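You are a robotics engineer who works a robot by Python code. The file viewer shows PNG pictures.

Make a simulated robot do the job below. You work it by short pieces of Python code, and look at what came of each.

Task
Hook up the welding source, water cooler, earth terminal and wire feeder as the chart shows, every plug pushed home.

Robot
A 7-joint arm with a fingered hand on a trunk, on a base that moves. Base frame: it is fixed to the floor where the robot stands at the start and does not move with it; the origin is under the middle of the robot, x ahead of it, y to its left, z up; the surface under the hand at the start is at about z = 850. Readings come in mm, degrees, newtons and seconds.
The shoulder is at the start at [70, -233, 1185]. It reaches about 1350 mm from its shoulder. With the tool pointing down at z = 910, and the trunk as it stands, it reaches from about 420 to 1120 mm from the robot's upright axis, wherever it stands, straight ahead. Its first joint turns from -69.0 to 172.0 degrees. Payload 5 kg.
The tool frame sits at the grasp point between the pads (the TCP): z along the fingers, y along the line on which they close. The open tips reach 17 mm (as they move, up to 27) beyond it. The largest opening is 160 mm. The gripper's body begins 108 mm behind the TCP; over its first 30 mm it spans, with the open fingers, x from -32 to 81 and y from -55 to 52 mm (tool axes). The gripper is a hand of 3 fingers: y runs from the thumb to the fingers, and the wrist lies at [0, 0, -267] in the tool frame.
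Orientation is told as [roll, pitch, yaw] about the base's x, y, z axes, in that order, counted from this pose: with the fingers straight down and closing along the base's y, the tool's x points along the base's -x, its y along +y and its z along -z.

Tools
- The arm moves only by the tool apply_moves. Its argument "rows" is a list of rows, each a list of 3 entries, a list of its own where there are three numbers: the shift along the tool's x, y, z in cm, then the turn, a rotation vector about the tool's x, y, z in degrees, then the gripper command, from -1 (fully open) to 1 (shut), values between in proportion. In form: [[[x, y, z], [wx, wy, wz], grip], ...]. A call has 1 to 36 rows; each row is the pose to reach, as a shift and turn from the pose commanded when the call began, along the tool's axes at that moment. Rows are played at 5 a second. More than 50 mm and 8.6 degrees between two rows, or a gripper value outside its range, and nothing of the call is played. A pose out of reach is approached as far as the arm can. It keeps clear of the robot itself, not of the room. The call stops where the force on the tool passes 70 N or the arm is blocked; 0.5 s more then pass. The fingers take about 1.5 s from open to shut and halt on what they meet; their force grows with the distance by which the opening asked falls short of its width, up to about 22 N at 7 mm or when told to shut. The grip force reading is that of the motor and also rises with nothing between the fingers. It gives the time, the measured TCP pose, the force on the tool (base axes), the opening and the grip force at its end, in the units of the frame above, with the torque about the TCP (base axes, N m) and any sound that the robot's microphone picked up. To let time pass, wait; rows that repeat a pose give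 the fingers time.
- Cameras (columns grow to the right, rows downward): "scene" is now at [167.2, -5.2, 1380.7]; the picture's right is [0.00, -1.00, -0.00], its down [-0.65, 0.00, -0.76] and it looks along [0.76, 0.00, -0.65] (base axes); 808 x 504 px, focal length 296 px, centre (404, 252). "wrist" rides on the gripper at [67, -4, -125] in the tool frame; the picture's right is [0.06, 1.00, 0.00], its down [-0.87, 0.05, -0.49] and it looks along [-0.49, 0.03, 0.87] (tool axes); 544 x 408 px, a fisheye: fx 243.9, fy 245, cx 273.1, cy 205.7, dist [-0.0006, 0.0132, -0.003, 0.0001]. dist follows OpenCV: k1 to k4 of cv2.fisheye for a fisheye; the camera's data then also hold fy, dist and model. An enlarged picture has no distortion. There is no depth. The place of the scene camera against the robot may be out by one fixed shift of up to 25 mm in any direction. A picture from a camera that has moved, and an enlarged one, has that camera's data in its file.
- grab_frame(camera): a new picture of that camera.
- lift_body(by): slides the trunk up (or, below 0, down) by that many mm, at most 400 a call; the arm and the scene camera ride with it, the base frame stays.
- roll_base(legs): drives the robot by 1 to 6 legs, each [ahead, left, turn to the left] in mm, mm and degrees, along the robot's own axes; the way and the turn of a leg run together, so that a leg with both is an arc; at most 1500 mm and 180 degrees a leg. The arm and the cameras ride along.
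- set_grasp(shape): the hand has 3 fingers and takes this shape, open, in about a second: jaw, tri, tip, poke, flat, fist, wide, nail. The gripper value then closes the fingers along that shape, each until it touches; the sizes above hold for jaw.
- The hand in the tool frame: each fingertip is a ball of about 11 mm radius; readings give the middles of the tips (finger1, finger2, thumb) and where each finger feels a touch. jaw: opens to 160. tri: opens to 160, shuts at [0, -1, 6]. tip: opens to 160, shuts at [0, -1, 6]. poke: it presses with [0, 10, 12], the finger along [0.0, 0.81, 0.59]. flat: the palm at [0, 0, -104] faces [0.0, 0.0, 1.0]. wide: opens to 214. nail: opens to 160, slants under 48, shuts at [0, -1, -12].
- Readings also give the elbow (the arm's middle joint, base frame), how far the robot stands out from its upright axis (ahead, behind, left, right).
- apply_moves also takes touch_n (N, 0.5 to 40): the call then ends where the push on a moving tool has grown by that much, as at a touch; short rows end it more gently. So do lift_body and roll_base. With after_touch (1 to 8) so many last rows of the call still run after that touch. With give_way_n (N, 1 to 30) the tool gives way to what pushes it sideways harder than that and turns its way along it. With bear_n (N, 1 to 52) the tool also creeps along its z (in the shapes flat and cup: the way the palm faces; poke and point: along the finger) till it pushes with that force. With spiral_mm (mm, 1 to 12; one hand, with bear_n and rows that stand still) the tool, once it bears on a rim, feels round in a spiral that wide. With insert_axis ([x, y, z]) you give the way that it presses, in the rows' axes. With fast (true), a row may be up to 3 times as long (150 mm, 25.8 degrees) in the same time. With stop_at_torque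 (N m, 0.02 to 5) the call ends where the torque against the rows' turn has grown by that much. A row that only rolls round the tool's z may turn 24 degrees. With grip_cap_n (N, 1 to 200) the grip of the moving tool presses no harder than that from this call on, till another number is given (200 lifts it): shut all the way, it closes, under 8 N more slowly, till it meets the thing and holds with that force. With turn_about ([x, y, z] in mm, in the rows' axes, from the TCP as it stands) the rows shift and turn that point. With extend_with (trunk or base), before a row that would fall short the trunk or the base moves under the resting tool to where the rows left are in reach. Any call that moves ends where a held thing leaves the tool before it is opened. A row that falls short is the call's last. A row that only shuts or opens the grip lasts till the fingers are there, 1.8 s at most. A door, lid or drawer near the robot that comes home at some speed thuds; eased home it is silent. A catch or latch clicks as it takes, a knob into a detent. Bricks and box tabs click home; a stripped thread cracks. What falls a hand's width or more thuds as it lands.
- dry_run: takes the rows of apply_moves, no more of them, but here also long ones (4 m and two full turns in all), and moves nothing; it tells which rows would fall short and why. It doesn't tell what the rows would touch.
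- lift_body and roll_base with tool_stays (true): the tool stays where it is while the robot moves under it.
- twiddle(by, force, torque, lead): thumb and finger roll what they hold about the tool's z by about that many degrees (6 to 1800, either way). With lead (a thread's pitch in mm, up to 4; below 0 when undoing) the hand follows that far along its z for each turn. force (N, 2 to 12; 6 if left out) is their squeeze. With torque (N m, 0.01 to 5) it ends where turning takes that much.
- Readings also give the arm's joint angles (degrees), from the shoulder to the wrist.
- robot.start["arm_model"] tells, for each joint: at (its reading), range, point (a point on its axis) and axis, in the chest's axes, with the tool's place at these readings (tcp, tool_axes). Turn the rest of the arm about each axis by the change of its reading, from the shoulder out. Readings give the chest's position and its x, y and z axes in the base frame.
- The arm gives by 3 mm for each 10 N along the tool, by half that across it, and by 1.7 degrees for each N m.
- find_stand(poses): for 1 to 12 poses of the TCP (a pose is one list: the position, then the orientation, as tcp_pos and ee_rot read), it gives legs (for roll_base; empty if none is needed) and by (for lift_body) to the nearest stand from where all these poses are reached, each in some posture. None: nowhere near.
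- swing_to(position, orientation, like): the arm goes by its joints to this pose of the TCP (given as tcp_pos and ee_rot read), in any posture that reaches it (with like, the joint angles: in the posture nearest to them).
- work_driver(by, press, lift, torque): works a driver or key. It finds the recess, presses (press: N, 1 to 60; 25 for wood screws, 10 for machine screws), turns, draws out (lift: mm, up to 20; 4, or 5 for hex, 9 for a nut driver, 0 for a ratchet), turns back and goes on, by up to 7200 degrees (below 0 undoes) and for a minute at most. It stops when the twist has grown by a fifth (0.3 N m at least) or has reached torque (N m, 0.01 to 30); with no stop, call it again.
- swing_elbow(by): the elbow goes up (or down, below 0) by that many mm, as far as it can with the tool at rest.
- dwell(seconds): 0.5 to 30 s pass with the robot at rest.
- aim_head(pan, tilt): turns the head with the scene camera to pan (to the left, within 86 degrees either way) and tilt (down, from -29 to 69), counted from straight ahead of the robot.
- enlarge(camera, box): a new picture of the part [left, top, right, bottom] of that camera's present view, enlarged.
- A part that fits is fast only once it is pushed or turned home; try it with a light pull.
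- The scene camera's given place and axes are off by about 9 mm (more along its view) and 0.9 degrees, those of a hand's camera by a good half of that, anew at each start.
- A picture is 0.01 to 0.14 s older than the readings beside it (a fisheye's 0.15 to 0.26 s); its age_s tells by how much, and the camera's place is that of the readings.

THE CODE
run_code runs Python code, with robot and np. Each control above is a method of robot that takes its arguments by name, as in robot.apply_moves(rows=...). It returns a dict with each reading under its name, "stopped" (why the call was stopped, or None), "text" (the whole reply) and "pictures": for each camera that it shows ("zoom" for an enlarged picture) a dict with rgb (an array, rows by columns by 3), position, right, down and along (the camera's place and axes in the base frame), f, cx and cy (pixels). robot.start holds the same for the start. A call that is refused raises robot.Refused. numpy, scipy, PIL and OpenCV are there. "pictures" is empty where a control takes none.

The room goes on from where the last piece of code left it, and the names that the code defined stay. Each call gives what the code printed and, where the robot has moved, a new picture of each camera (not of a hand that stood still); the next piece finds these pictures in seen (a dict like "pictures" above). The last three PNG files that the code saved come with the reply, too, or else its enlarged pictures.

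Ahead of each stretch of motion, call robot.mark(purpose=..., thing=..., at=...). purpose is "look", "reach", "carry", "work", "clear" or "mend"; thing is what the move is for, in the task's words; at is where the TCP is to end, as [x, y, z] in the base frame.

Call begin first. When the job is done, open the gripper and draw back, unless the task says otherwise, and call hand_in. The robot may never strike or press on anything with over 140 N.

Request:
begin()

```text
The code runs in /workdir/runs/start0.
clock: 0.0
tcp_pos: [538.1, -237.1, 1222.8]
ee_rot: [0.0, 0.1, 0.1]
ft_force: [-0.6, 0.2, -0.4]
wrist_torque: [0.01, 0.01, 0.01]
opening: 159.7
gripper_force: 0.0
shape: jaw
fingertips: [[15.4, 90.7, 7.7], [-14.9, 89.7, 6.8], [-0.4, -92.2, 5.3]]
joint angles: [-10.5, 146.9, 38.3, 124.8, -59.7, 51.5, 75.7]
elbow: [188.0, -520.2, 1657.4]
trunk travel left (down, up): [-575.0, 365.0]
robot x, y, heading: [0.5, 0.2, -0.2]
stands out: [599.0, 280.0, 280.0, 624.0]
chest position: [2.5, -4.6, 1182.9]
chest axes: [[1.0, 0.0, -0.0025], [0.0, 1.0, 0.0038], [0.0025, -0.0038, 1.0]]
head pan, tilt: [0.0, 40.2]
at 0 s; pictures: scene, wrist
```

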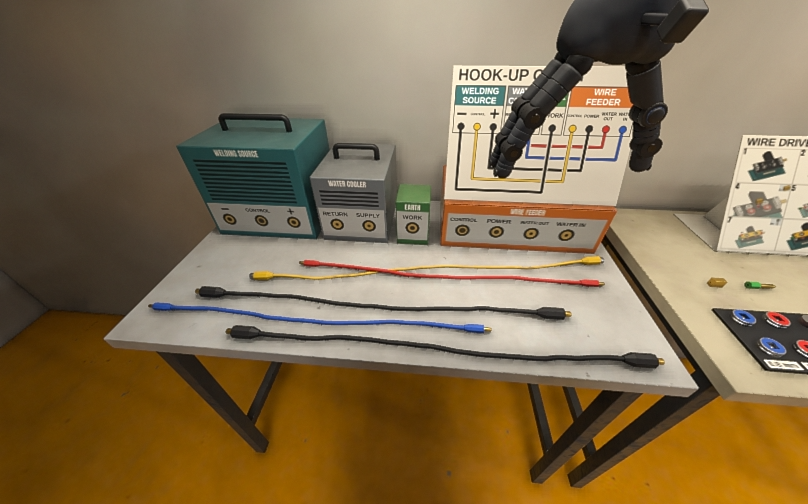

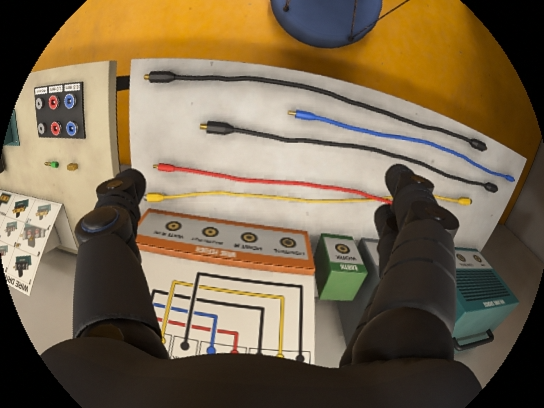

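```python
import numpy as np, json
from PIL import Image
print(robot.start.keys())
print(robot.start['arm_model'])
for k,v in robot.start['pictures'].items():
    print(k,{a:(b if a!='rgb' else b.shape) for a,b in v.items()})
def sv(p,name):
    Image.fromarray(np.asarray(p['rgb']).astype(np.uint8)).save(name)
Z={}
r=robot.enlarge(camera='scene',box=[440,55,640,215]); print(r.keys()); Z['chart']=r['pictures']['zoom']; sv(Z['chart'],'chart.png'); print({a:(b if a!='rgb' else b.shape) for a,b in Z['chart'].items()})
r=robot.enlarge(camera='scene',box=[190,130,440,260]); Z['left']=r['pictures']['zoom']; sv(Z['left'],'left.png')
r=robot.enlarge(camera='scene',box=[430,190,630,300]); Z['right']=r['pictures']['zoom']; sv(Z['right'],'right.png')
```

```text
dict_keys(['stopped', 'text', 'clock', 'tcp_pos', 'ee_rot', 'ft_force', 'wrist_torque', 'opening', 'gripper_force', 'shape', 'fingertips', 'joint angles', 'elbow', 'trunk travel left (down, up)', 'robot x, y, heading', 'stands out', 'chest position', 'chest axes', 'head pan, tilt', 'pictures', 'arm_model'])
{'at': [-10.54, 146.89, 38.28, 124.85, -59.7, 51.47, 75.71], 'range': [[-66.0, 170.0], [-23.0, 147.0], [-147.0, 147.0], [2.0, 144.0], [-84.0, 84.0], [-115.0, 115.0], [-172.0, 172.0]], 'point': [[67.0, -140.8, 1.2], [67.0, -228.7, 1.6], [92.5, -320.2, 140.7], [183.3, -514.2, 472.6], [459.3, -207.3, 367.9], [531.0, -225.9, 309.6], [531.2, -226.3, 254.6]], 'axis': [[0.0, -1.0, 0.0038], [-0.9836, 0.0007, 0.1804], [0.1511, -0.5431, 0.826], [-0.5319, 0.6596, 0.531], [0.6001, -0.1488, 0.786], [0.2474, 0.9689, -0.0054], [0.0044, -0.0067, -1.0]], 'slides': [False, False, False, False, False, False, False], 'tcp': [532.2, -227.7, 42.9], 'tool_axes': [[-1.0, 0.0007, -0.0044], [0.0007, 1.0, -0.0067], [0.0044, -0.0067, -1.0]]}
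scene {'position': array([ 167.2,   -5.2, 1380.7]), 'right': array([ 6.0e-04, -1.0e+00, -3.8e-03]), 'down': array([-0.6477,  0.0025, -0.7619]), 'along': array([ 0.7619,  0.0029, -0.6477]), 'f': 295.5, 'cx': 404.0, 'cy': 252.0, 'age_s': 0.107, 'rgb': (504, 808, 3)}
wrist {'position': array([ 471.8, -240.8, 1348.2]), 'right': array([-0.0632,  0.998 ,  0.0015]), 'down': array([0.8695, 0.0543, 0.4911]), 'along': array([ 0.49  ,  0.0323, -0.8711]), 'f': 243.9, 'cx': 273.1, 'cy': 205.7, 'fy': 245.0, 'dist': array([-0.0006,  0.0132, -0.003 ,  0.0001]), 'model': 'fisheye', 'age_s': 0.184, 'rgb': (408, 544, 3)}
dict_keys(['stopped', 'text', '3.15 times; it has an f, cx and cy of its own', 'pictures'])
{'position': array([ 167.2,   -5.2, 1380.7]), 'right': array([ 6.0e-04, -1.0e+00, -3.8e-03]), 'down': array([-0.6477,  0.0025, -0.7619]), 'along': array([ 0.7619,  0.0029, -0.6477]), 'f': 930.8, 'cx': -24.4, 'cy': 620.5, 'age_s': 0.107, 'rgb': (504, 808, 3)}
at 0 s; pictures: chart.png, left.png, right.png
```

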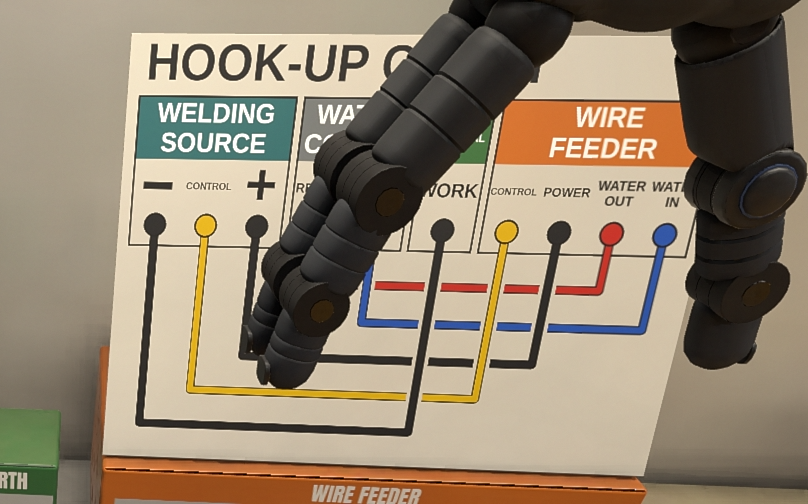

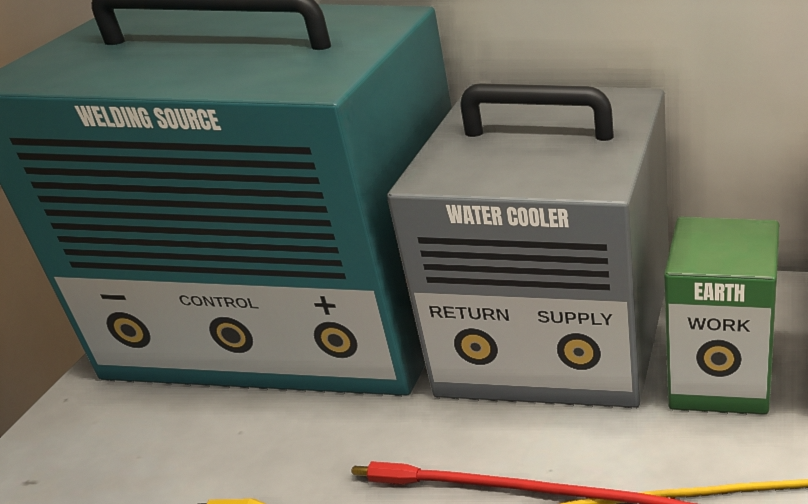

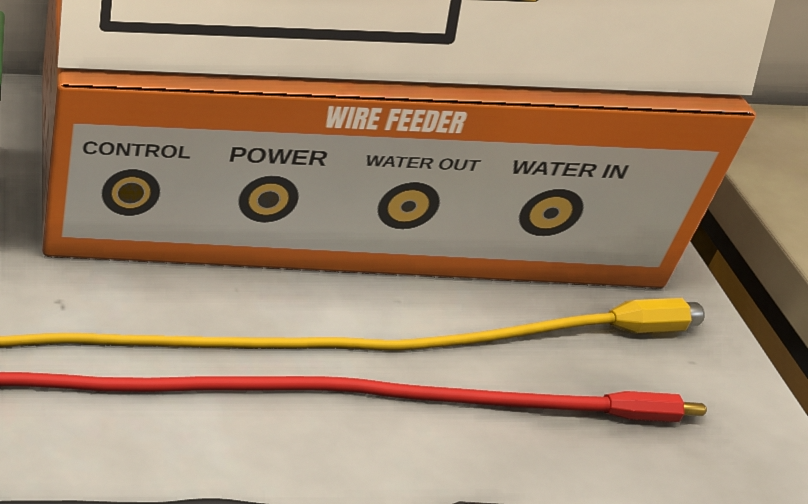

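```python
r=robot.enlarge(camera='wrist',box=[130,240,340,380]); Z['wchart']=r['pictures']['zoom']; 
im=Image.fromarray(Z['wchart']['rgb'].astype(np.uint8)).rotate(180); im.save('wchart.png')
r=robot.enlarge(camera='scene',box=[130,240,340,370]); Z['pl']=r['pictures']['zoom']; sv(Z['pl'],'pl.png')
r=robot.enlarge(camera='scene',box=[455,245,675,385]); Z['pr']=r['pictures']['zoom']; sv(Z['pr'],'pr.png')
print(robot.start['text'])
```

```text
clock: 0.0
tcp_pos: [538.1, -237.1, 1222.8]
ee_rot: [0.0, 0.1, 0.1]
ft_force: [-0.6, 0.2, -0.4]
wrist_torque: [0.01, 0.01, 0.01]
opening: 159.7
gripper_force: 0.0
shape: jaw
fingertips: [[15.4, 90.7, 7.7], [-14.9, 89.7, 6.8], [-0.4, -92.2, 5.3]]
joint angles: [-10.5, 146.9, 38.3, 124.8, -59.7, 51.5, 75.7]
elbow: [188.0, -520.2, 1657.4]
trunk travel left (down, up): [-575.0, 365.0]
robot x, y, heading: [0.5, 0.2, -0.2]
stands out: [599.0, 280.0, 280.0, 624.0]
chest position: [2.5, -4.6, 1182.9]
chest axes: [[1.0, 0.0, -0.0025], [0.0, 1.0, 0.0038], [0.0025, -0.0038, 1.0]]
head pan, tilt: [0.0, 40.2]
at 0 s; pictures: wchart.png, pl.png, pr.png
```

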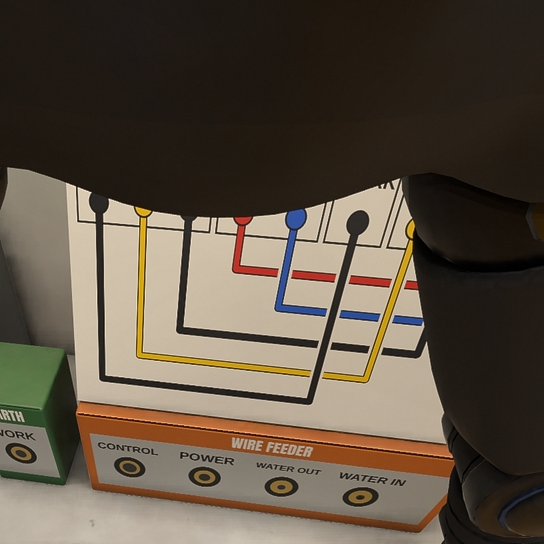

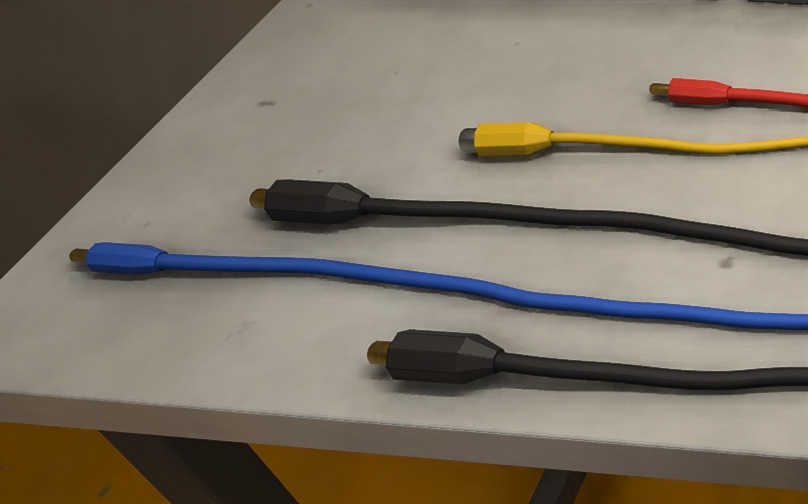

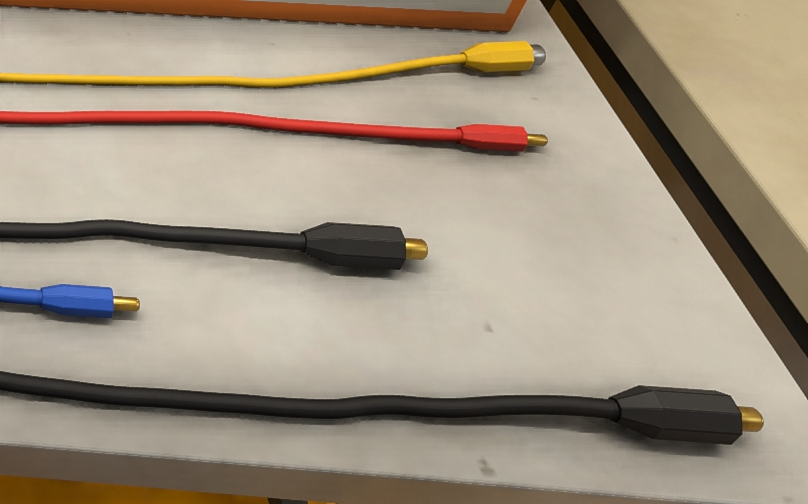

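```python
import cv2
from scipy.spatial.transform import Rotation as Rot
np.set_printoptions(precision=1,suppress=True,linewidth=160)
def ray(p,u,v):
    if p.get('model')=='fisheye':
        K=np.array([[p['f'],0,p['cx']],[0,p['fy'],p['cy']],[0,0,1.]])
        xd=(u-p['cx'])/p['f']; yd=(v-p['cy'])/p['fy']; rd=np.hypot(xd,yd); th=rd; k=p['dist']
        for i in range(20):
            f=th*(1+k[0]*th**2+k[1]*th**4+k[2]*th**6+k[3]*th**8)-rd
            df=1+3*k[0]*th**2+5*k[1]*th**4+7*k[2]*th**6+9*k[3]*th**8
            th-=f/df
        s=np.sin(th)/max(rd,1e-9)
        d=xd*s*np.array(p['right'])+yd*s*np.array(p['down'])+np.cos(th)*np.array(p['along'])
    else:
        d=(u-p['cx'])/p['f']*np.array(p['right'])+(v-p['cy'])/p.get('fy',p['f'])*np.array(p['down'])+np.array(p['along'])
    return np.array(p['position'],float),d/np.linalg.norm(d)
def onp(p,u,v,val,ax=2):
    o,d=ray(p,u,v); return o+d*(val-o[ax])/d[ax]
def proj(p,X):
    q=np.array(X,float)-p['position']; x=q@p['right']; y=q@p['down']; z=q@p['along']
    if p.get('model')=='fisheye':
        r=np.hypot(x,y); th=np.arctan2(r,z); k=p['dist']; td=th*(1+k[0]*th**2+k[1]*th**4+k[2]*th**6+k[3]*th**8)
        return np.array([p['cx']+p['f']*td*x/r,p['cy']+p['fy']*td*y/r])
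    return np.array([p['cx']+p['f']*x/z,p['cy']+p.get('fy',p['f'])*y/z])
def tri(*rays):
    A=np.zeros((3,3)); b=np.zeros(3)
    for o,d in rays:
        M=np.eye(3)-np.outer(d,d); A+=M; b+=M@o
    X=np.linalg.solve(A,b)
    return X,[round(float(np.linalg.norm(np.cross(X-o,d))),1) for o,d in rays]
S0=robot.start['pictures']['scene']; W0=robot.start['pictures']['wrist']
for n,z,pts in [('redL','pl',[(650,89),(670,90),(730,94)]),('yelL','pl',[(460,140),(476,140),(551,137)]),('b1L','pl',[(250,198),(268,200),(365,206)]),('bluL','pl',[(70,255),(88,257),(163,261)]),('b2L','pl',[(367,352),(390,354),(500,361)]),
 ('yelR','pr',[(546,55),(531,56),(465,59)]),('redR','pr',[(548,140),(526,139),(459,135)]),('b1R','pr',[(428,249),(404,248),(303,241)]),('bluR','pr',[(140,304),(113,303),(41,297)]),('b2R','pr',[(764,420),(738,418),(614,407)])]:
    print(n,[onp(Z[z],u,v,862) for u,v in pts])
print('bases')
for z,pts in [('left',[(99,379),(411,394),(433,398),(638,406),(670,409),(768,413)]),('right',[(45,256),(664,287)])]:
    print([onp(Z[z],u,v,850) for u,v in pts])
print('table',[onp(S0,u,v,850) for u,v in [(104,340),(698,389),(600,243),(215,230)]])
for n,(u,v),(a,b) in [('fC',(131,192),(129,467)),('fP',(268,199),(204,477)),('fO',(408,206),(280,487)),('fI',(551,213),(360,497))]:
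    print(n,tri(ray(Z['right'],u,v),ray(Z['wchart'],543-a,543-b)))
print(tri(ray(Z['left'],718,358),ray(Z['wchart'],543-19,543-453)))
print(Z['wchart']['rgb'].shape)
```

```text
redL [array([735.7, 270.8, 862. ]), array([734.6, 257. , 862. ]), array([730.5, 215.5, 862. ])]
yelL [array([687.3, 380.4, 862. ]), array([687.3, 370. , 862. ]), array([689.9, 322.4, 862. ])]
b1L [array([637.6, 489.2, 862. ]), array([636. , 477.3, 862. ]), array([630.9, 415.6, 862. ])]
bluL [array([593.5, 570.5, 862. ]), array([591.9, 559. , 862. ]), array([588.9, 513.4, 862. ])]
b2L [array([526.7, 366.2, 862. ]), array([525.4, 353.3, 862. ]), array([520.9, 292.5, 862. ])]
yelR [array([ 741.9, -526.8,  862. ]), array([ 740.9, -515.4,  862. ]), array([ 737.8, -466.2,  862. ])]
redR [array([ 657.5, -484.7,  862. ]), array([ 658.5, -470.5,  862. ]), array([ 662.3, -427.7,  862. ])]
b1R [array([ 568. , -366.3,  862. ]), array([ 568.8, -352.2,  862. ]), array([ 574.1, -293.3,  862. ])]
bluR [array([ 529.3, -184.4,  862. ]), array([ 530., -169.,  862.]), array([ 534.2, -128.3,  862. ])]
b2R [array([ 457.2, -493.7,  862. ]), array([ 458.3, -480.9,  862. ]), array([ 464.6, -419.8,  862. ])]
bases
[array([875.4, 546.4, 850. ]), array([851.5, 251.6, 850. ]), array([845.6, 230.4, 850. ]), array([833.2,  45. , 850. ]), array([828.8,  16.4, 850. ]), array([822.8, -70.3, 850. ])]
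[array([ 817.4, -108.2,  850. ]), array([ 782.4, -525.2,  850. ])]
table [array([513.6, 615.8, 850. ]), array([ 411.3, -528.6,  850. ]), array([ 829.1, -564.2,  850. ]), array([897.4, 574. , 850. ])]
fC (array([ 842.9, -174.3,  879.6]), [8.0, 8.0])
fP (array([ 831.3, -268.8,  882.1]), [8.8, 8.8])
fO (array([ 816.4, -360.2,  888.2]), [8.7, 8.7])
fI (array([ 802.4, -450.9,  894. ]), [9.0, 9.0])
(array([856.8, -30.3, 878.8]), [6.6, 6.6])
(544, 544, 3)
at 0 s; pictures: none, as the robot has not moved
```

```python
def zoom(cam,u,v,w=None,name=None):
    if cam=='scene':
        w=w or 134; h=w*504/808
    else:
        w=w or 90; h=w
    r=robot.enlarge(camera=cam,box=[u-w/2,v-h/2,u+w/2,v+h/2]); p=r['pictures']['zoom']
    if name: sv(p,name+'.png'); Z[name]=p
    return p
a=zoom('wrist',165,180,80,'w_redR'); print({k:(b if k!='rgb' else b.shape) for k,b in a.items()})
zoom('wrist',200,235,90,'w_sock')
zoom('wrist',215,110,130,'w_blk')
```

```text
{'position': array([ 471.8, -240.8, 1348.2]), 'right': array([-0.1,  1. ,  0. ]), 'down': array([0.9, 0.1, 0.5]), 'along': array([ 0.5,  0. , -0.9]), 'f': 1274.6, 'cx': 909.6, 'cy': 430.3, 'age_s': 0.184, 'rgb': (544, 544, 3)}
at 0 s; pictures: w_redR.png, w_sock.png, w_blk.png
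```

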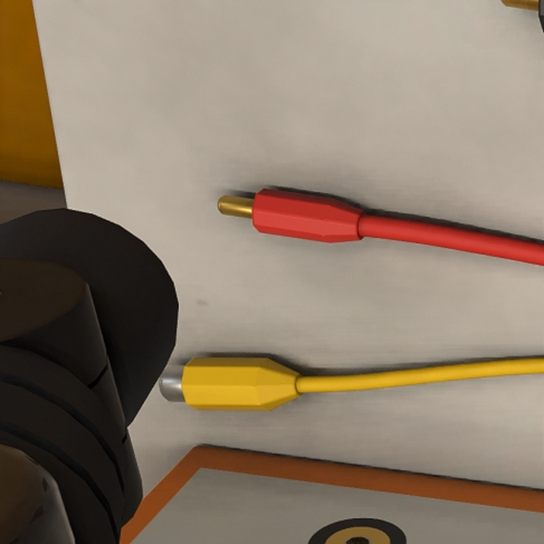

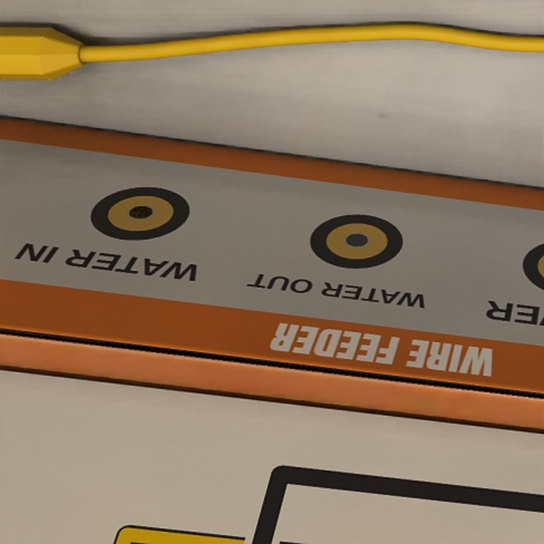

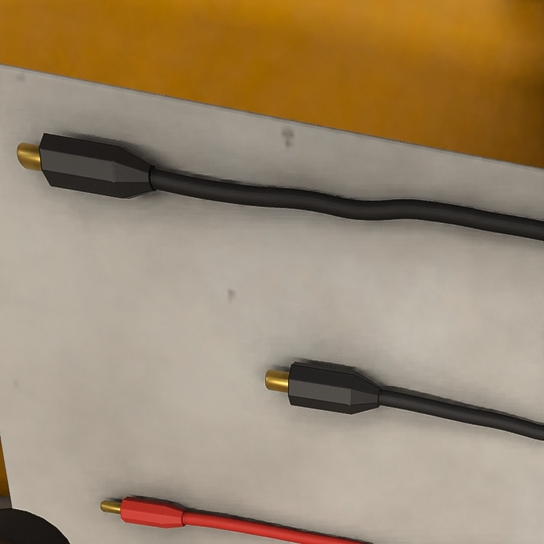

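```python
R0=np.diag([-1.,1,-1])
def Rof(e): return Rot.from_euler('xyz',e,degrees=True).as_matrix()@R0
def eof(R): return Rot.from_matrix(R@R0).as_euler('xyz',degrees=True)
def ring(p,u0=None,v0=None,dbg=None):
    """centre of the brass ring nearest to (u0,v0)"""
    im=np.asarray(p['rgb']).astype(np.float32); H,W=im.shape[:2]
    if u0 is None: u0,v0=W/2,H/2
    g=cv2.GaussianBlur(im,(0,0),1.0)
    y=(g[...,0]+g[...,1])/2-g[...,2]
    s=y/(g.sum(2)/3+10)
    m=((s>0.55)&(y>25)&(g[...,1]>0.62*g[...,0])).astype(np.uint8)
    cs,_=cv2.findContours(m,cv2.RETR_EXTERNAL,cv2.CHAIN_APPROX_NONE)
    best=None
    for c in cs:
        if len(c)<30: continue
        e=cv2.fitEllipse(c); A=np.pi*e[1][0]*e[1][1]/4
        if A<=0 or abs(cv2.contourArea(c)/A-1)>0.06: continue
        d=np.hypot(e[0][0]-u0,e[0][1]-v0)
        if best is None or d<best[0]: best=(d,e)
    return best[1] if best else None
OBS=[]  # (cam, point name, picture meta, u, v, tool R or None, weight px)
def meta(p): return {k:v for k,v in p.items() if k!='rgb'}
st=robot.start
Rt0=Rof(st['ee_rot'])
sc={'sM':(229.5,218.5),'sC':(262,220),'sP':(294.5,222),'cR':(338,224),'cS':(369.5,225.5),'eW':(413,227.5),'fC':(461,230),'fP':(496.5,232),'fO':(531,233.5),'fI':(566,235)}
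for n,(u,v) in sc.items():
    p=zoom('scene',u,v); e=ring(p); print(n,np.round(e[0],1),np.round(e[1],1))
    OBS.append(('scene',n,meta(p),e[0][0],e[0][1],None))
wc={'fI':(173,226),'fO':(210,231),'fP':(249,237),'fC':(288,243),'eW':(342,248),'sP':(461,258),'sC':(477,258)}
for n,(u,v) in wc.items():
    p=zoom('wrist',u,v,80); e=ring(p); 
    if e is None: print(n,'none'); continue
    print(n,np.round(e[0],1),np.round(e[1],1))
    OBS.append(('wrist',n,meta(p),e[0][0],e[0][1],Rt0))
zoom('wrist',470,258,80,'w_src')
zoom('scene',560,130,220,'s_fing')
zoom('wrist',470,175,110,'w_left')
```

```text
sM [405.  255.4] [33.2 56.3]
sC [400.8 255.6] [34.9 55.2]
sP [399.7 252.9] [37.3 54.2]
cR [398.9 253.4] [40.  53.2]
cS [401.  253.7] [41.3 52.4]
eW [400.4 254.1] [42.7 53. ]
fC [412.3 253.1] [43.4 55.1]
fP [403.6 251. ] [43.  57.2]
fO [404.3 251.7] [42.7 60.4]
fI [405.9 252.8] [42.4 63.4]
fI [303.  262.1] [33.9 65.8]
fO [293.4 268.1] [38.7 68.4]
fP [281.4 266.7] [41.3 69.4]
fC [267.4 260. ] [40.1 68.5]
eW [252.4 257.9] [32.5 63. ]
sP none
sC none
at 0 s; pictures: w_src.png, s_fing.png, w_left.png
```

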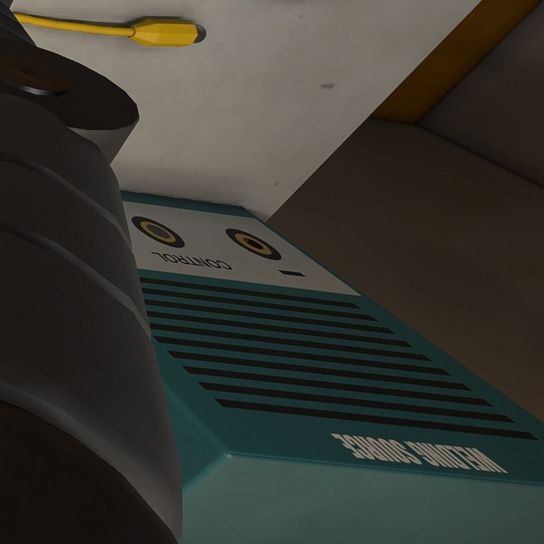

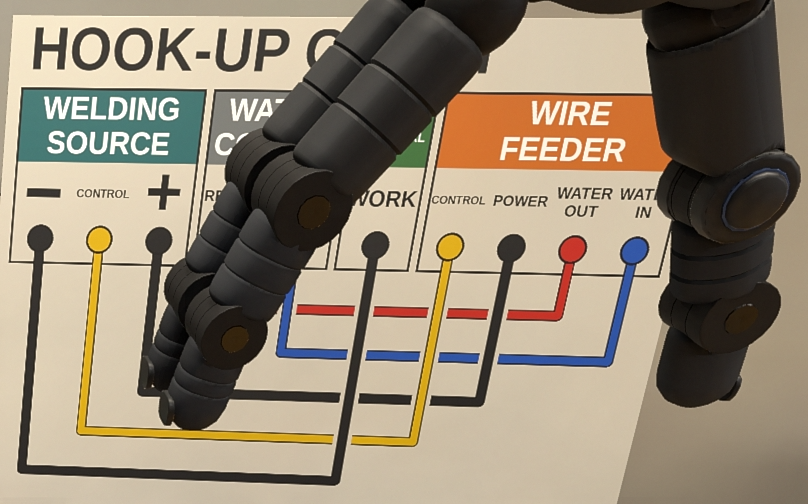

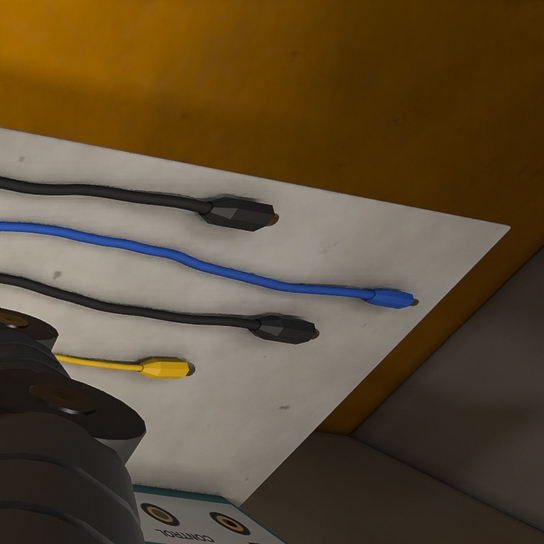

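```python
from scipy.optimize import least_squares
def add(cam,z,pts,Rt=None):
    p=Z[z] if isinstance(z,str) else z
    for n,(u,v) in pts.items(): OBS.append((cam,n,meta(p),u,v,Rt))
add('wrist','w_src',{'sC':(158,232),'sM':(253,244),'t1':(327,86)},Rt0)
add('wrist','w_left',{'t2':(57,274),'b2Lr':(207,208),'bluLr':(366,296),'b1Lr':(254,324),'yelLr':(143,367)},Rt0)
add('scene','pl',{'t1':(266,103),'t2':(726,262),'b2Lr':(500,361),'bluLr':(163,261),'b1Lr':(365,206),'yelLr':(551,137)})
add('wrist','w_blk',{'b2Rt':(17,155),'b2Rr':(153,178),'b1Rt':(265,379),'b1Rr':(380,397),'t3':(288,133),'t4':(231,294)},Rt0)
add('wrist','w_redR',{'redRt':(218,205),'redRr':(361,225),'yelRr':(298,384),'t5':(203,447)},Rt0)
add('scene','pr',{'b2Rt':(764,420),'b2Rr':(614,407),'b1Rt':(428,249),'b1Rr':(303,241),'t3':(486,466),'t4':(489,327),'redRt':(548,140),'redRr':(459,135),'yelRr':(465,59)})
add('scene','right',{'t5':(664,287)})
FIX={}
ft=np.array(st['fingertips']); T=np.array(st['tcp_pos'])
FIX['f1_0']=T+Rt0@ft[0]; FIX['th_0']=T+Rt0@ft[2]
add('scene','s_fing',{'f1_0':(197,401),'th_0':(691,374)})
CAL={'scene':np.zeros(6),'wrist':np.zeros(6)}
def corr(cam,p,c=None):
    c=CAL[cam] if c is None else c
    A=np.array([p['right'],p['down'],p['along']]).T
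    q=dict(p); q['position']=np.array(p['position'])+A@c[:3]
    B=A@Rot.from_rotvec(np.radians(c[3:6])).as_matrix()
    q['right'],q['down'],q['along']=B.T
    return q
PT={}; TZ=[850.]
def bundle(verbose=True):
    names=sorted({o[1] for o in OBS if o[1] not in FIX})
    X0=[]
    for n in names:
        if n in PT: X0.append(PT[n]); continue
        rs=[ray(corr(o[0],o[2]),o[3],o[4]) for o in OBS if o[1]==n]
        X0.append(tri(*rs)[0] if len(rs)>1 else rs[0][0]+rs[0][1]*850)
    socks=[n for n in names if n in sc]
    x0=np.r_[CAL['scene'],CAL['wrist'],TZ[0],900,830,-0.08,np.ravel(X0)]
    def res(x,det=False):
        P=dict(zip(names,x[16:].reshape(-1,3))); P.update(FIX); out=[]
        for o in OBS:
            q=corr(o[0],o[2],x[:6] if o[0]=='scene' else x[6:12])
            oo,d=ray(q,o[3],o[4]); v=P[o[1]]-oo; L=np.linalg.norm(v)
            e=np.cross(d,v)
            sig=np.hypot(0.4,L*0.0008)*(1 if o[1] in sc else 2)
            out+=list(e/sig)
            if det and np.linalg.norm(e)/sig>2: print('  big',o[0],o[1],round(np.linalg.norm(e),1))
        out+=list(x[:3]/14)+list(x[3:6]/0.7)+list(x[6:9]/3.5)+list(x[9:12]/0.4)+[(x[12]-850)/8]
        for n in names:
            if n[0]=='t' and n[1:].isdigit(): out.append((P[n][2]-x[12])/0.5)
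        for n in socks:
            out.append((P[n][2]-x[13])/1.5); out.append((P[n][0]-x[14]+x[15]*P[n][1])/4)
        return np.array(out)
    s=least_squares(res,x0,loss='soft_l1',f_scale=2); x=s.x
    CAL['scene']=x[:6]; CAL['wrist']=x[6:12]; TZ[0]=x[12]
    PT.update(dict(zip(names,x[16:].reshape(-1,3))))
    if verbose:
        res(x,True)
        print('cost',round(s.cost,1),'scene',np.round(x[:6],2).tolist(),'wrist',np.round(x[6:12],2).tolist(),'table',round(x[12],1),'sock z',round(x[13],1),'yaw',np.degrees(np.arctan(x[15])))
    return names
for n in bundle(): print(n,PT[n])
```

```text
cost 5.8 scene [13.25, 1.1, -1.2, 0.29, 0.13, 0.35] wrist [3.1, 3.24, -4.7, -0.11, 0.03, -0.04] table 843.8 sock z 902.7 yaw -5.5438992059075165
b1Lr [644.2 410.3 854.3]
b1Rr [ 579.5 -311.3  855.5]
b1Rt [ 572.8 -385.   855.4]
b2Lr [529.7 284.  856.1]
b2Rr [ 466.3 -437.4  856.8]
b2Rt [ 459.8 -513.3  854.3]
bluLr [607.2 516.8 848.4]
cR [858.4 171.  902.7]
cS [849.4  79.9 902.7]
eW [837.6 -41.9 902.6]
fC [ 824.6 -178.8  902.6]
fI [ 797.8 -453.1  902.7]
fO [ 806.7 -361.6  902.6]
fP [ 815.5 -270.4  902.6]
redRr [ 673.2 -452.6  850.1]
redRt [ 668.1 -510.5  850. ]
sC [880.1 393.7 902.9]
sM [889.3 489.8 902.9]
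sP [870.7 297.4 902.7]
t1 [751.6 532.4 843.8]
t2 [606.2 179.5 843.8]
t3 [ 439.9 -362.2  843.8]
t4 [ 525.3 -404.4  843.8]
t5 [ 789.5 -545.4  843.8]
yelLr [701.8 313.6 857. ]
yelRr [ 749.3 -491.1  851.6]
at 0 s; pictures: none, as the robot has not moved
```

```python
RAD={'red':8.8,'blu':9.5,'yel':11.,'b1':13.,'b2':13.}
PL={}
for n,z,pts in [('redL','pl',[(650,89),(670,90),(730,94)]),('yelL','pl',[(460,140),(476,140),(551,137)]),('b1L','pl',[(250,198),(268,200),(365,206)]),('bluL','pl',[(70,255),(88,257),(163,261)]),('b2L','pl',[(367,352),(390,354),(500,361)]),
 ('yelR','pr',[(546,55),(531,56),(465,59)]),('redR','pr',[(548,140),(526,139),(459,135)]),('b1R','pr',[(428,249),(404,248),(303,241)]),('bluR','pr',[(140,304),(113,303),(41,297)]),('b2R','pr',[(764,420),(738,418),(614,407)])]:
    q=corr('scene',Z[z]); P=[onp(q,u,v,TZ[0]+RAD[n[:-1]]) for u,v in pts]
    d=P[0]-P[2]; yaw=np.degrees(np.arctan2(d[1],d[0])); PL[n]=(P[1],yaw)
    print(n,P[1],'yaw',round(yaw,1),'pin',round(np.linalg.norm(P[0]-P[1]),1),'body',round(np.linalg.norm(P[2]-P[1]),1))
CUR={'p':np.array(st['tcp_pos'],float),'R':Rof(st['ee_rot']),'g':-1.}
def gval(op): return float(np.clip(1-op/80.,-1,1))
def torows(poses,p0=None,Ra=None):
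    p0=CUR['p'] if p0 is None else p0; Ra=CUR['R'] if Ra is None else Ra
    return [[(Ra.T@(np.array(p)-p0)/10).tolist(),np.degrees(Rot.from_matrix(Ra.T@R).as_rotvec()).tolist(),float(g)] for p,R,g in poses]
def udir(yaw): return np.array([np.cos(np.radians(yaw)),np.sin(np.radians(yaw)),0])
TILT=15
def gpose(n,back=30,tilt=None,dz=0):
    f,yaw=PL[n]; return f-back*udir(yaw)+[0,0,dz],Rof([0,-(TILT if tilt is None else tilt),yaw])
def spose(n,off=0,tilt=None):
    return PT[n]-(30+off)*udir(-5.5),Rof([0,-(TILT if tilt is None else tilt),-5.5])
for n in PL:
    p,R=gpose(n,dz=10); r=robot.dry_run(rows=torows([(p+[0,0,100],R,0),(p,R,0)])); print(n,r['text'][:300])
for n in sc:
    p,R=spose(n); p2,_=spose(n,60); r=robot.dry_run(rows=torows([(p2,R,0),(p,R,0)])); print(n,r['text'][:300])
```

```text
redL [751.5 248.8 852.6] yaw 84.1 pin 14.3 body 42.9
yelL [701.5 363.4 854.8] yaw 92.0 pin 10.6 body 48.7
b1L [648.  471.5 856.8] yaw 84.3 pin 12.3 body 63.2
bluL [606.6 558.7 853.3] yaw 84.9 pin 11.9 body 46.9
b2L [534.1 345.3 856.8] yaw 85.1 pin 13.3 body 62.0
yelR [ 748.2 -538.5  854.8] yaw -86.6 pin 11.6 body 49.9
redR [ 666.6 -494.1  852.6] yaw -95.3 pin 14.4 body 43.8
b1R [ 572.5 -370.1  856.8] yaw -95.3 pin 14.3 body 59.8
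bluR [ 537.  -185.8  853.3] yaw -95.5 pin 15.7 body 41.7
b2R [ 459.4 -498.8  856.8] yaw -96.2 pin 12.9 body 61.9
redL would fall short: row 1, 2 (row 1: joint 2, 5 at its end (1 is at the shoulder); short by 341.0 mm and 52.0 degrees; another posture of the arm reaches the last pose; with extend_with the robot looks for a place from which the rows are in reach)
fingertips at the last pose, as now bent (base frame):
yelL would fall short: row 1, 2 (row 1: joint 2, 5 at its end (1 is at the shoulder); short by 447.0 mm and 64.0 degrees; another posture of the arm reaches the last pose; with extend_with the robot looks for a place from which the rows are in reach)
fingertips at the last pose, as now bent (base frame):
b1L would fall short: row 1, 2 (row 1: joint 2, 5 at its end (1 is at the shoulder); short by 546.0 mm and 64.0 degrees; another posture of the arm reaches the last pose; with extend_with the robot looks for a place from which the rows are in reach)
fingertips at the last pose, as now bent (base frame):
bluL would fall short: row 1, 2 (row 1: joint 2, 5 at its end (1 is at the shoulder); short by 629.0 mm and 67.0 degrees; another posture of the arm reaches the last pose; with extend_with the robot looks for a place from which the rows are in reach)
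fingertips at the last pose, as now bent (base frame):
b2L would fall short: row 1, 2 (row 1: joint 2, 5 at its end (1 is at the shoulder); short by 399.0 mm and 56.0 degrees; another posture of the arm reaches the last pose; with extend_with the robot looks for a place from which the rows are in reach)
fingertips at the last pose, as now bent (base frame):
yelR every row is in reach
fingertips at the last pose, as now bent (base frame): [[835.0, -490.0, 856.0], [836.0, -519.0, 864.0], [654.0, -514.0, 861.0]]
redR every row is in reach
fingertips at the last pose, as now bent (base frame): [[759.0, -459.0, 853.0], [757.0, -488.0, 861.0], [577.0, -456.0, 859.0]]
b1R every row is in reach
fingertips at the last pose, as now bent (base frame): [[666.0, -335.0, 857.0], [663.0, -364.0, 865.0], [483.0, -331.0, 863.0]]
bluR would fall short: row 1, 2 (row 1: joint 2, 5, 7 at its end (1 is at the shoulder); short by 53.0 mm and 19.0 degrees; another posture of the arm reaches the last pose; with extend_with the robot looks for a place from which the rows are in reach)
fingertips at the last pose, as now bent (base frame
b2R every row is in reach
fingertips at the last pose, as now bent (base frame): [[553.0, -465.0, 857.0], [549.0, -494.0, 865.0], [370.0, -458.0, 863.0]]
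sM would fall short: row 1, 2 (row 1: joint 2, 5 at its end (1 is at the shoulder); short by 682.0 mm and 13.0 degrees; no clear posture reaches the last pose from here; it does with the base 71.0 mm ahead and 71.0 to the left; it does with the tool turned by [29.0, -3.0, 8.0] degrees about the base ax
sC would fall short: row 1, 2 (row 1: joint 2, 5 at its end (1 is at the shoulder); short by 591.0 mm and 13.0 degrees; another posture of the arm reaches the last pose; with extend_with the robot looks for a place from which the rows are in reach)
fingertips at the last pose, as now bent (base frame):
sP would fall short: row 1, 2 (row 1: joint 2, 5 at its end (1 is at the shoulder); short by 496.0 mm and 13.0 degrees; another posture of the arm reaches the last pose; with extend_with the robot looks for a place from which the rows are in reach)
fingertips at the last pose, as now bent (base frame):
cR would fall short: row 1, 2 (row 1: joint 2, 5 at its end (1 is at the shoulder); short by 377.0 mm and 10.0 degrees; another posture of the arm reaches the last pose; with extend_with the robot looks for a place from which the rows are in reach)
fingertips at the last pose, as now bent (base frame):
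cS would fall short: row 1, 2 (row 1: joint 2, 5 at its end (1 is at the shoulder); short by 279.0 mm and 9.0 degrees; another posture of the arm reaches the last pose; with extend_with the robot looks for a place from which the rows are in reach)
fingertips at the last pose, as now bent (base frame): 
eW would fall short: row 1, 2 (row 1: joint 1, 2, 5 at its end (1 is at the shoulder); short by 133.0 mm and 5.0 degrees; another posture of the arm reaches the last pose; with extend_with the robot looks for a place from which the rows are in reach)
fingertips at the last pose, as now bent (base frame
fC every row is in reach
fingertips at the last pose, as now bent (base frame): [[791.0, -84.0, 893.0], [820.0, -87.0, 901.0], [787.0, -267.0, 899.0]]
fP every row is in reach
fingertips at the last pose, as now bent (base frame): [[781.0, -176.0, 893.0], [810.0, -179.0, 901.0], [777.0, -358.0, 899.0]]
fO every row is in reach
fingertips at the last pose, as now bent (base frame): [[772.0, -267.0, 893.0], [801.0, -270.0, 901.0], [768.0, -450.0, 899.0]]
fI every row is in reach
fingertips at the last pose, as now bent (base frame): [[763.0, -359.0, 893.0], [792.0, -361.0, 901.0], [759.0, -541.0, 899.0]]
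at 0 s; pictures: scene, wrist
```

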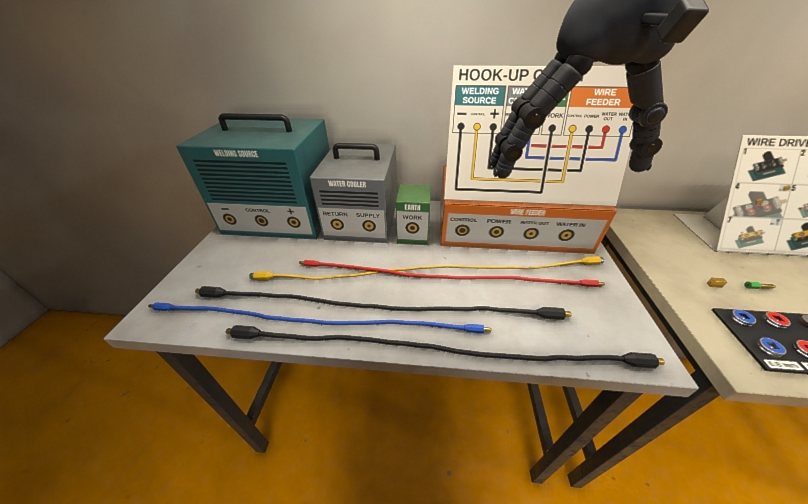

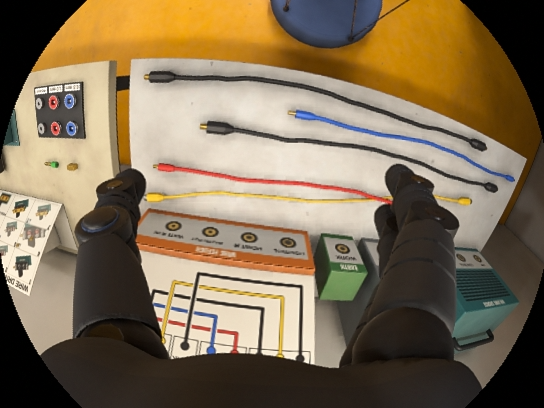

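```python
AM=st['arm_model']; q0=np.array(AM['at']); LIM=np.array(AM['range']); AP=np.array(AM['point']); AA=np.array(AM['axis']); AA=AA/np.linalg.norm(AA,axis=1)[:,None]
T0=np.array(AM['tcp']); TA=np.array(AM['tool_axes']).T
print(st['chest position'],st['chest axes'],st['stands out'])
def rod(a,t):
    K=np.array([[0,-a[2],a[1]],[a[2],0,-a[0]],[-a[1],a[0],0]]); return np.eye(3)+np.sin(t)*K+(1-np.cos(t))*K@K
def fk(q,full=False):
    R=np.eye(3); t=np.zeros(3); pts=[]; axs=[]
    for i in range(7):
        pts.append(R@AP[i]+t); axs.append(R@AA[i])
        Ri=rod(AA[i],np.radians(q[i]-q0[i])); ti=AP[i]-Ri@AP[i]
        t=R@ti+t; R=R@Ri
    p=R@T0+t; Rt=R@TA
    return (p,Rt,np.array(pts),np.array(axs)) if full else (p,Rt)
MID=LIM.mean(1); HALF=(LIM[:,1]-LIM[:,0])/2
def ik(p,R,q,it=60,null=0.0):
    q=np.array(q,float)
    for k in range(it):
        pc,Rc,pts,axs=fk(q,True)
        e=np.r_[(p-pc)/300,Rot.from_matrix(R@Rc.T).as_rotvec()]
        J=np.vstack([np.cross(axs,pc-pts).T/300,axs.T])
        Jp=J.T@np.linalg.inv(J@J.T+1e-4*np.eye(6))
        dq=Jp@e
        if null and k<it-8:
            u=(q-MID)/HALF; dq+=(np.eye(7)-Jp@J)@(-null*u**5)
        elif np.linalg.norm(e)<2e-4: break
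        m=np.abs(dq).max()
        if m>0.3: dq*=0.3/m
        q=np.clip(q+np.degrees(dq),LIM[:,0],LIM[:,1])
    pc,Rc=fk(q)
    return q,np.linalg.norm(p-pc)+300*np.linalg.norm(Rot.from_matrix(R@Rc.T).as_rotvec())
print(fk(np.zeros(7),True))
def inchest(p,R,stand):
    x,y,h,z=stand; Rb=rod([0,0,1],np.radians(h)); c=np.array([x,y,0])+Rb@np.array([2,-4.6,0])+[0,0,1182.9+z]
    return Rb.T@(p-c),Rb.T@R
rng=np.random.default_rng(0)
def sols(p,R,stand,n=12):
    pc,Rc=inchest(p,R,stand); out=[]
    for i in range(n):
        q,e=ik(pc,Rc,MID+HALF*rng.uniform(-.8,.8,7),it=70,null=0.3)
        if e<1 and not any(np.abs(q-o).max()<25 for o in out): out.append(q)
    return out
for n in ['fC','sP']:
    for q in sols(*spose(n),(0,150,0,0),20): print(n,q,'margin',round(np.min(HALF-np.abs(q-MID))),'elbow',fk(q,True)[2][3])
for n in ['redR','yelL']:
    for q in sols(*gpose(n),(0,150,0,0),20): print(n,q,'margin',round(np.min(HALF-np.abs(q-MID))),'elbow',fk(q,True)[2][3])
```

```text
[2.5, -4.6, 1182.9] [[1.0, 0.0, -0.0025], [0.0, 1.0, 0.0038], [0.0025, -0.0038, 1.0]] [599.0, 280.0, 280.0, 624.0]
(array([   70.5,  -233.9, -1345.2]), array([[ 0.,  1.,  0.],
       [ 1., -0., -0.],
       [-0.,  0., -1.]]), array([[   67. ,  -140.8,     1.2],
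       [   67. ,  -228.7,     1.6],
       [   67.5,  -229.3,  -166.8],
       [  106.1,  -230.8,  -560. ],
       [   69.5,  -232.5,  -984.2],
       [   69.8,  -232.9, -1078.5],
       [   70. ,  -233. , -1133.5]]), array([[ 0., -1.,  0.],
       [-1.,  0., -0.],
       [ 0., -0., -1.],
       [ 0., -1.,  0.],
       [-1., -0., -0.],
       [ 0., -1.,  0.],
       [ 0., -0., -1.]]))
fC [ 112.    50.  -113.2  108.9  -72.9   -1.8   63.1] margin 11 elbow [ 431.6 -636.   135.7]
fC [-49.9 139.8  37.6 110.7 -51.9   5.9  69. ] margin 7 elbow [ 425.2 -572.7  266.7]
sP [ 111.1    2.4 -113.4   86.2  -68.5    7.7   89.2] margin 15 elbow [ 596.7 -217.3  191.6]
redR [124.   -4.8 134.6 108.9  26.   18.9 170.7] margin 1 elbow [ 547.  -207.6  294.7]
redR [-42.4 130.6  16.9 106.4 -62.3   9.2 136.9] margin 16 elbow [ 344.7 -647.4  255.6]
yelL [ 102.4   12.4 -104.5  100.1  -60.8   10.9   -1.9] margin 23 elbow [ 612.1 -313.6  113.3]
at 0 s; pictures: none, as the robot has not moved
```

```python
import time,itertools
seq=['redL','cR','yelL','sC','yelR','fC','redR','fO','b1R','eW','b1L','sM','bluL','cS','bluR','fI','b2R','fP','b2L','sP']
def poseof(n): return spose(n) if n in sc else gpose(n,dz=10)
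def family(stand,seed,names=None):
    pc,Rc=inchest(np.array([700,0,950.]),Rof([0,-15,-5]),stand)
    qc,e=ik(pc,Rc,seed,it=80,null=0.3); out={}
    for n in (names or ['sM','fI','bluL','b2L','redL','yelR','b2R','bluR']):
        p,R=inchest(*poseof(n),stand); q=qc
        rv=Rot.from_matrix(Rc.T@R).as_rotvec()
        for s in (0.33,0.66): q,e=ik(pc+(p-pc)*s,Rc@Rot.from_rotvec(rv*s).as_matrix(),q,it=14,null=0.3)
        q,e=ik(p,R,q,it=40,null=0.3)
        out[n]=(q,np.min(HALF-np.abs(q-MID)) if e<1 else -e)
    return qc,out
t=time.time(); RES=[]
for seed in ([105,25,-105,95,-65,5,70],[-45,130,30,110,-55,5,70]):
  for z in (0,170,340):
    for (x,y,h) in [(0,0,0),(0,150,0),(0,300,0),(0,0,20),(0,150,20),(0,450,0)]:
        qc,o=family((x,y,h,z),seed); m=[round(v[1]) for v in o.values()]
        print(seed[0],(x,y,h,z),min(m),m,np.round(qc))
print(time.time()-t)
```

```text
105 (0, 0, 0, 0) -195 [-195, 8, 1, 21, 23, 2, -17, -117] [ 121.   19. -114.  117.  -68.    5.  100.]
105 (0, 150, 0, 0) -245 [5, 7, 16, 20, 22, 0, -245, -41] [ 121.   36. -115.  123.  -71.    3.   89.]
105 (0, 300, 0, 0) -130 [15, 6, 24, 11, 20, 0, -130, -4] [ 121.   52. -116.  123.  -75.    1.   73.]
105 (0, 0, 20, 0) -202 [9, -45, 22, 23, 20, -202, -38, -156] [ 125.   42. -120.  128.  -75.    3.  107.]
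105 (0, 150, 20, 0) -159 [12, 18, 22, 10, 17, -159, 10, -79] [ 128.   61. -120.  133.  -82.    0.   93.]
105 (0, 450, 0, 0) -80 [16, 6, 23, 7, 16, 2, 6, -80] [ 120.   67. -113.  117.  -80.    0.   55.]
105 (0, 0, 0, 170) -217 [-217, 16, 0, 21, 23, 6, 0, -109] [ 104.   19. -115.  114.  -68.  -11.   99.]
105 (0, 150, 0, 170) -35 [5, 17, 16, 23, 22, 7, -15, -35] [ 102.   36. -114.  120.  -70.  -14.   87.]
105 (0, 300, 0, 170) 3 [14, 18, 23, 17, 22, 9, 6, 3] [  99.   54. -110.  120.  -71.  -15.   70.]
105 (0, 0, 20, 170) -148 [9, 18, 21, 22, 22, 1, 5, -148] [ 105.   42. -118.  126.  -73.  -15.  106.]
105 (0, 150, 20, 170) -55 [13, 26, 22, 16, 21, 7, 16, -55] [ 102.   63. -114.  130.  -77.  -19.   91.]
105 (0, 450, 0, 170) 1 [16, 18, 22, 13, 20, 12, 13, 1] [  94.   68. -102.  116.  -72.  -14.   51.]
105 (0, 0, 0, 340) -477 [-477, 25, -7, 21, 23, 12, 8, -63] [  85.   19. -112.  106.  -68.  -26.   90.]
105 (0, 150, 0, 340) 2 [4, 29, 16, 23, 24, 15, 15, 2] [  81.   37. -107.  111.  -67.  -29.   77.]
105 (0, 300, 0, 340) 8 [15, 30, 23, 23, 25, 19, 24, 8] [ 74.  53. -99. 112. -66. -29.  59.]
105 (0, 0, 20, 340) -96 [10, 36, 22, 23, 25, 16, 19, -96] [  83.   43. -111.  116.  -70.  -31.   97.]
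105 (0, 150, 20, 340) -1 [14, 44, 23, 23, 26, 23, 28, -1] [  73.   62. -100.  121.  -69.  -34.   80.]
105 (0, 450, 0, 340) 13 [17, 29, 23, 24, 25, 22, 29, 13] [ 66.  66. -88. 108. -62. -25.  41.]
-45 (0, 0, 0, 0) -941 [-941, 16, -807, -501, -410, 8, 4, -125] [-63. 147.  71. 118. -73.   3. 100.]
-45 (0, 150, 0, 0) -735 [-735, 22, -593, -282, -203, 14, 14, -44] [-51. 147.  54. 123. -61.   5.  91.]
-45 (0, 300, 0, 0) -528 [-528, 25, -378, -58, -26, 18, 25, 11] [-42. 137.  38. 124. -56.   5.  76.]
-45 (0, 0, 20, 0) -625 [-625, 26, -517, -224, -59, 21, -38, -156] [-45. 144.  45. 129. -62.   5. 108.]
-45 (0, 150, 20, 0) -398 [-398, 30, -297, -29, 6, 25, 10, -57] [-31. 132.  28. 134. -59.   3.  95.]
-45 (0, 450, 0, 0) -320 [-320, 25, -158, 6, 6, 12, 28, 21] [-32. 128.  24. 119. -54.   8.  60.]
-45 (0, 0, 0, 170) -1008 [-1008, 9, -904, -619, -523, 1, 7, -222] [-66. 147.  61. 118. -64. -11. 101.]
-45 (0, 150, 0, 170) -809 [-809, 13, -701, -417, -337, 3, 20, -73] [-66. 147.  51. 121. -57. -11.  90.]
-45 (0, 300, 0, 170) -611 [-611, 14, -501, -214, -159, 2, 26, 6] [-57. 140.  34. 122. -46.  -9.  76.]
-45 (0, 0, 20, 170) -694 [-694, 30, -622, -361, -210, 23, 5, -180] [-61. 147.  41. 126. -55. -12. 108.]
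-45 (0, 150, 20, 170) -485 [-485, 39, -423, -169, -15, 25, 16, -58] [-50. 133.  25. 131. -50. -15.  94.]
-45 (0, 450, 0, 170) -419 [-419, 8, -302, -9, -14, -80, 28, 15] [-49. 129.  21. 118. -41.  -5.  59.]
-45 (0, 0, 0, 340) -1119 [-1119, -126, -1041, -782, -685, -230, -170, -405] [-66. 147.  49. 115. -50. -22. 101.]
-45 (0, 150, 0, 340) -930 [-930, -105, -852, -601, -525, -231, -72, -277] [-66. 147.  38. 116. -41. -21.  88.]
-45 (0, 300, 0, 340) -748 [-748, -138, -671, -432, -385, -275, 2, -178] [-66. 147.  24. 114. -29. -18.  75.]
-45 (0, 0, 20, 340) -817 [-817, 8, -775, -551, -426, -78, -9, -377] [-66. 147.  33. 119. -43. -23. 106.]
-45 (0, 150, 20, 340) -632 [-632, 46, -601, -399, -283, -18, 27, -216] [-66. 141.  19. 123. -33. -25.  92.]
-45 (0, 450, 0, 340) -578 [-578, -259, -501, -279, -274, -386, 2, -118] [-66. 135.  18. 110. -25. -13.  58.]
12.695757627487183
at 0 s; pictures: none, as the robot has not moved
```

```python
seed=[85,45,-100,112,-66,-25,65]
for z in (200,300):
    for (x,y,h) in [(0,300,0),(0,380,0),(0,300,10),(0,380,10),(80,300,0),(80,380,0),(80,300,10),(-60,330,0),(80,400,-10),(80,250,20)]:
        qc,o=family((x,y,h,z),seed,['sM','fI','bluL','b2L','redL','yelR','b2R','bluR','b1R']); m=[round(v[1]) for v in o.values()]
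        print((x,y,h,z),min(m),m,np.round(qc))
im=Image.fromarray(W0['rgb'].astype(np.uint8)).resize((1088,816)); from PIL import ImageDraw
d=ImageDraw.Draw(im)
for cy in (0,350):
    for a in np.radians(np.arange(0,360,10)):
        u,v=proj(W0,[280*np.cos(a),cy+280*np.sin(a),0])*2; d.ellipse([u-3,v-3,u+3,v+3],fill='red' if cy else 'lime')
im.save('floor.png')
r=robot.find_stand(poses=[list(poseof(n)[0])+list(eof(poseof(n)[1])) for n in ['sM','fI','bluL','b2L','redL','yelR','b2R','bluR']]); print(r['text'])
```

```text
(0, 300, 0, 200) 4 [14, 21, 23, 19, 22, 11, 10, 4, 4] [  95.   54. -108.  119.  -70.  -18.   69.]
(0, 380, 0, 200) 3 [16, 21, 23, 16, 21, 12, 14, 3, 5] [  92.   62. -104.  117.  -71.  -17.   58.]
(0, 300, 10, 200) 0 [15, 24, 22, 14, 21, 11, 25, 0, 5] [  92.   68. -105.  124.  -74.  -20.   69.]
(0, 380, 10, 200) 1 [15, 24, 22, 12, 21, 13, 29, 1, 10] [ 85.  76. -96. 122. -73. -19.  58.]
(80, 300, 0, 200) 2 [15, 22, 22, 11, 22, 10, 18, 2, 3] [  96.   57. -110.  130.  -72.  -22.   75.]
(80, 380, 0, 200) 1 [16, 22, 22, 8, 21, 12, 22, 1, 6] [  91.   67. -104.  128.  -72.  -21.   63.]
(80, 300, 10, 200) -17 [15, 30, 22, 6, 21, 13, 27, -17, 11] [  92.   71. -106.  134.  -76.  -24.   76.]
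(-60, 330, 0, 200) 4 [14, 20, 23, 22, 22, 12, 8, 4, 5] [  94.   53. -106.  111.  -69.  -16.   60.]
(80, 400, -10, 200) 4 [16, 20, 23, 12, 22, 12, 11, 4, 6] [  94.   55. -107.  122.  -70.  -18.   59.]
(80, 250, 20, 200) -18 [14, 39, 22, 4, 21, 23, 21, -18, 18] [  88.   79. -102.  139.  -79.  -26.   84.]
(0, 300, 0, 300) 7 [14, 28, 22, 22, 24, 16, 20, 7, 11] [  81.   53. -102.  114.  -67.  -26.   62.]
(0, 380, 0, 300) 8 [16, 28, 23, 23, 24, 18, 24, 8, 13] [ 76.  61. -96. 113. -66. -25.  52.]
(0, 300, 10, 300) 7 [15, 34, 23, 22, 24, 19, 33, 7, 15] [ 75.  67. -96. 119. -68. -28.  63.]
(0, 380, 10, 300) 10 [16, 33, 23, 19, 24, 21, 38, 10, 20] [ 66.  74. -87. 117. -66. -26.  52.]
(80, 300, 0, 300) 6 [14, 30, 22, 19, 24, 17, 27, 6, 12] [  80.   57. -103.  124.  -69.  -31.   68.]
(80, 380, 0, 300) 8 [16, 30, 22, 16, 24, 19, 31, 8, 16] [ 73.  66. -95. 122. -67. -29.  56.]
(80, 300, 10, 300) 7 [15, 40, 22, 14, 24, 22, 33, 7, 21] [ 72.  70. -96. 128. -69. -33.  68.]
(-60, 330, 0, 300) 8 [15, 26, 23, 23, 24, 17, 18, 8, 12] [ 80.  53. -99. 106. -66. -23.  55.]
(80, 400, -10, 300) 8 [15, 26, 22, 20, 23, 18, 21, 8, 13] [  79.   55. -100.  117.  -66.  -27.   53.]
(80, 250, 20, 300) 8 [14, 45, 22, 13, 25, 32, 27, 8, 25] [ 65.  77. -91. 133. -70. -36.  76.]
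legs: [[0.0, 225.0, 0.0]]
by: 0.0
at 0 s; pictures: scene, wrist, floor.png
```

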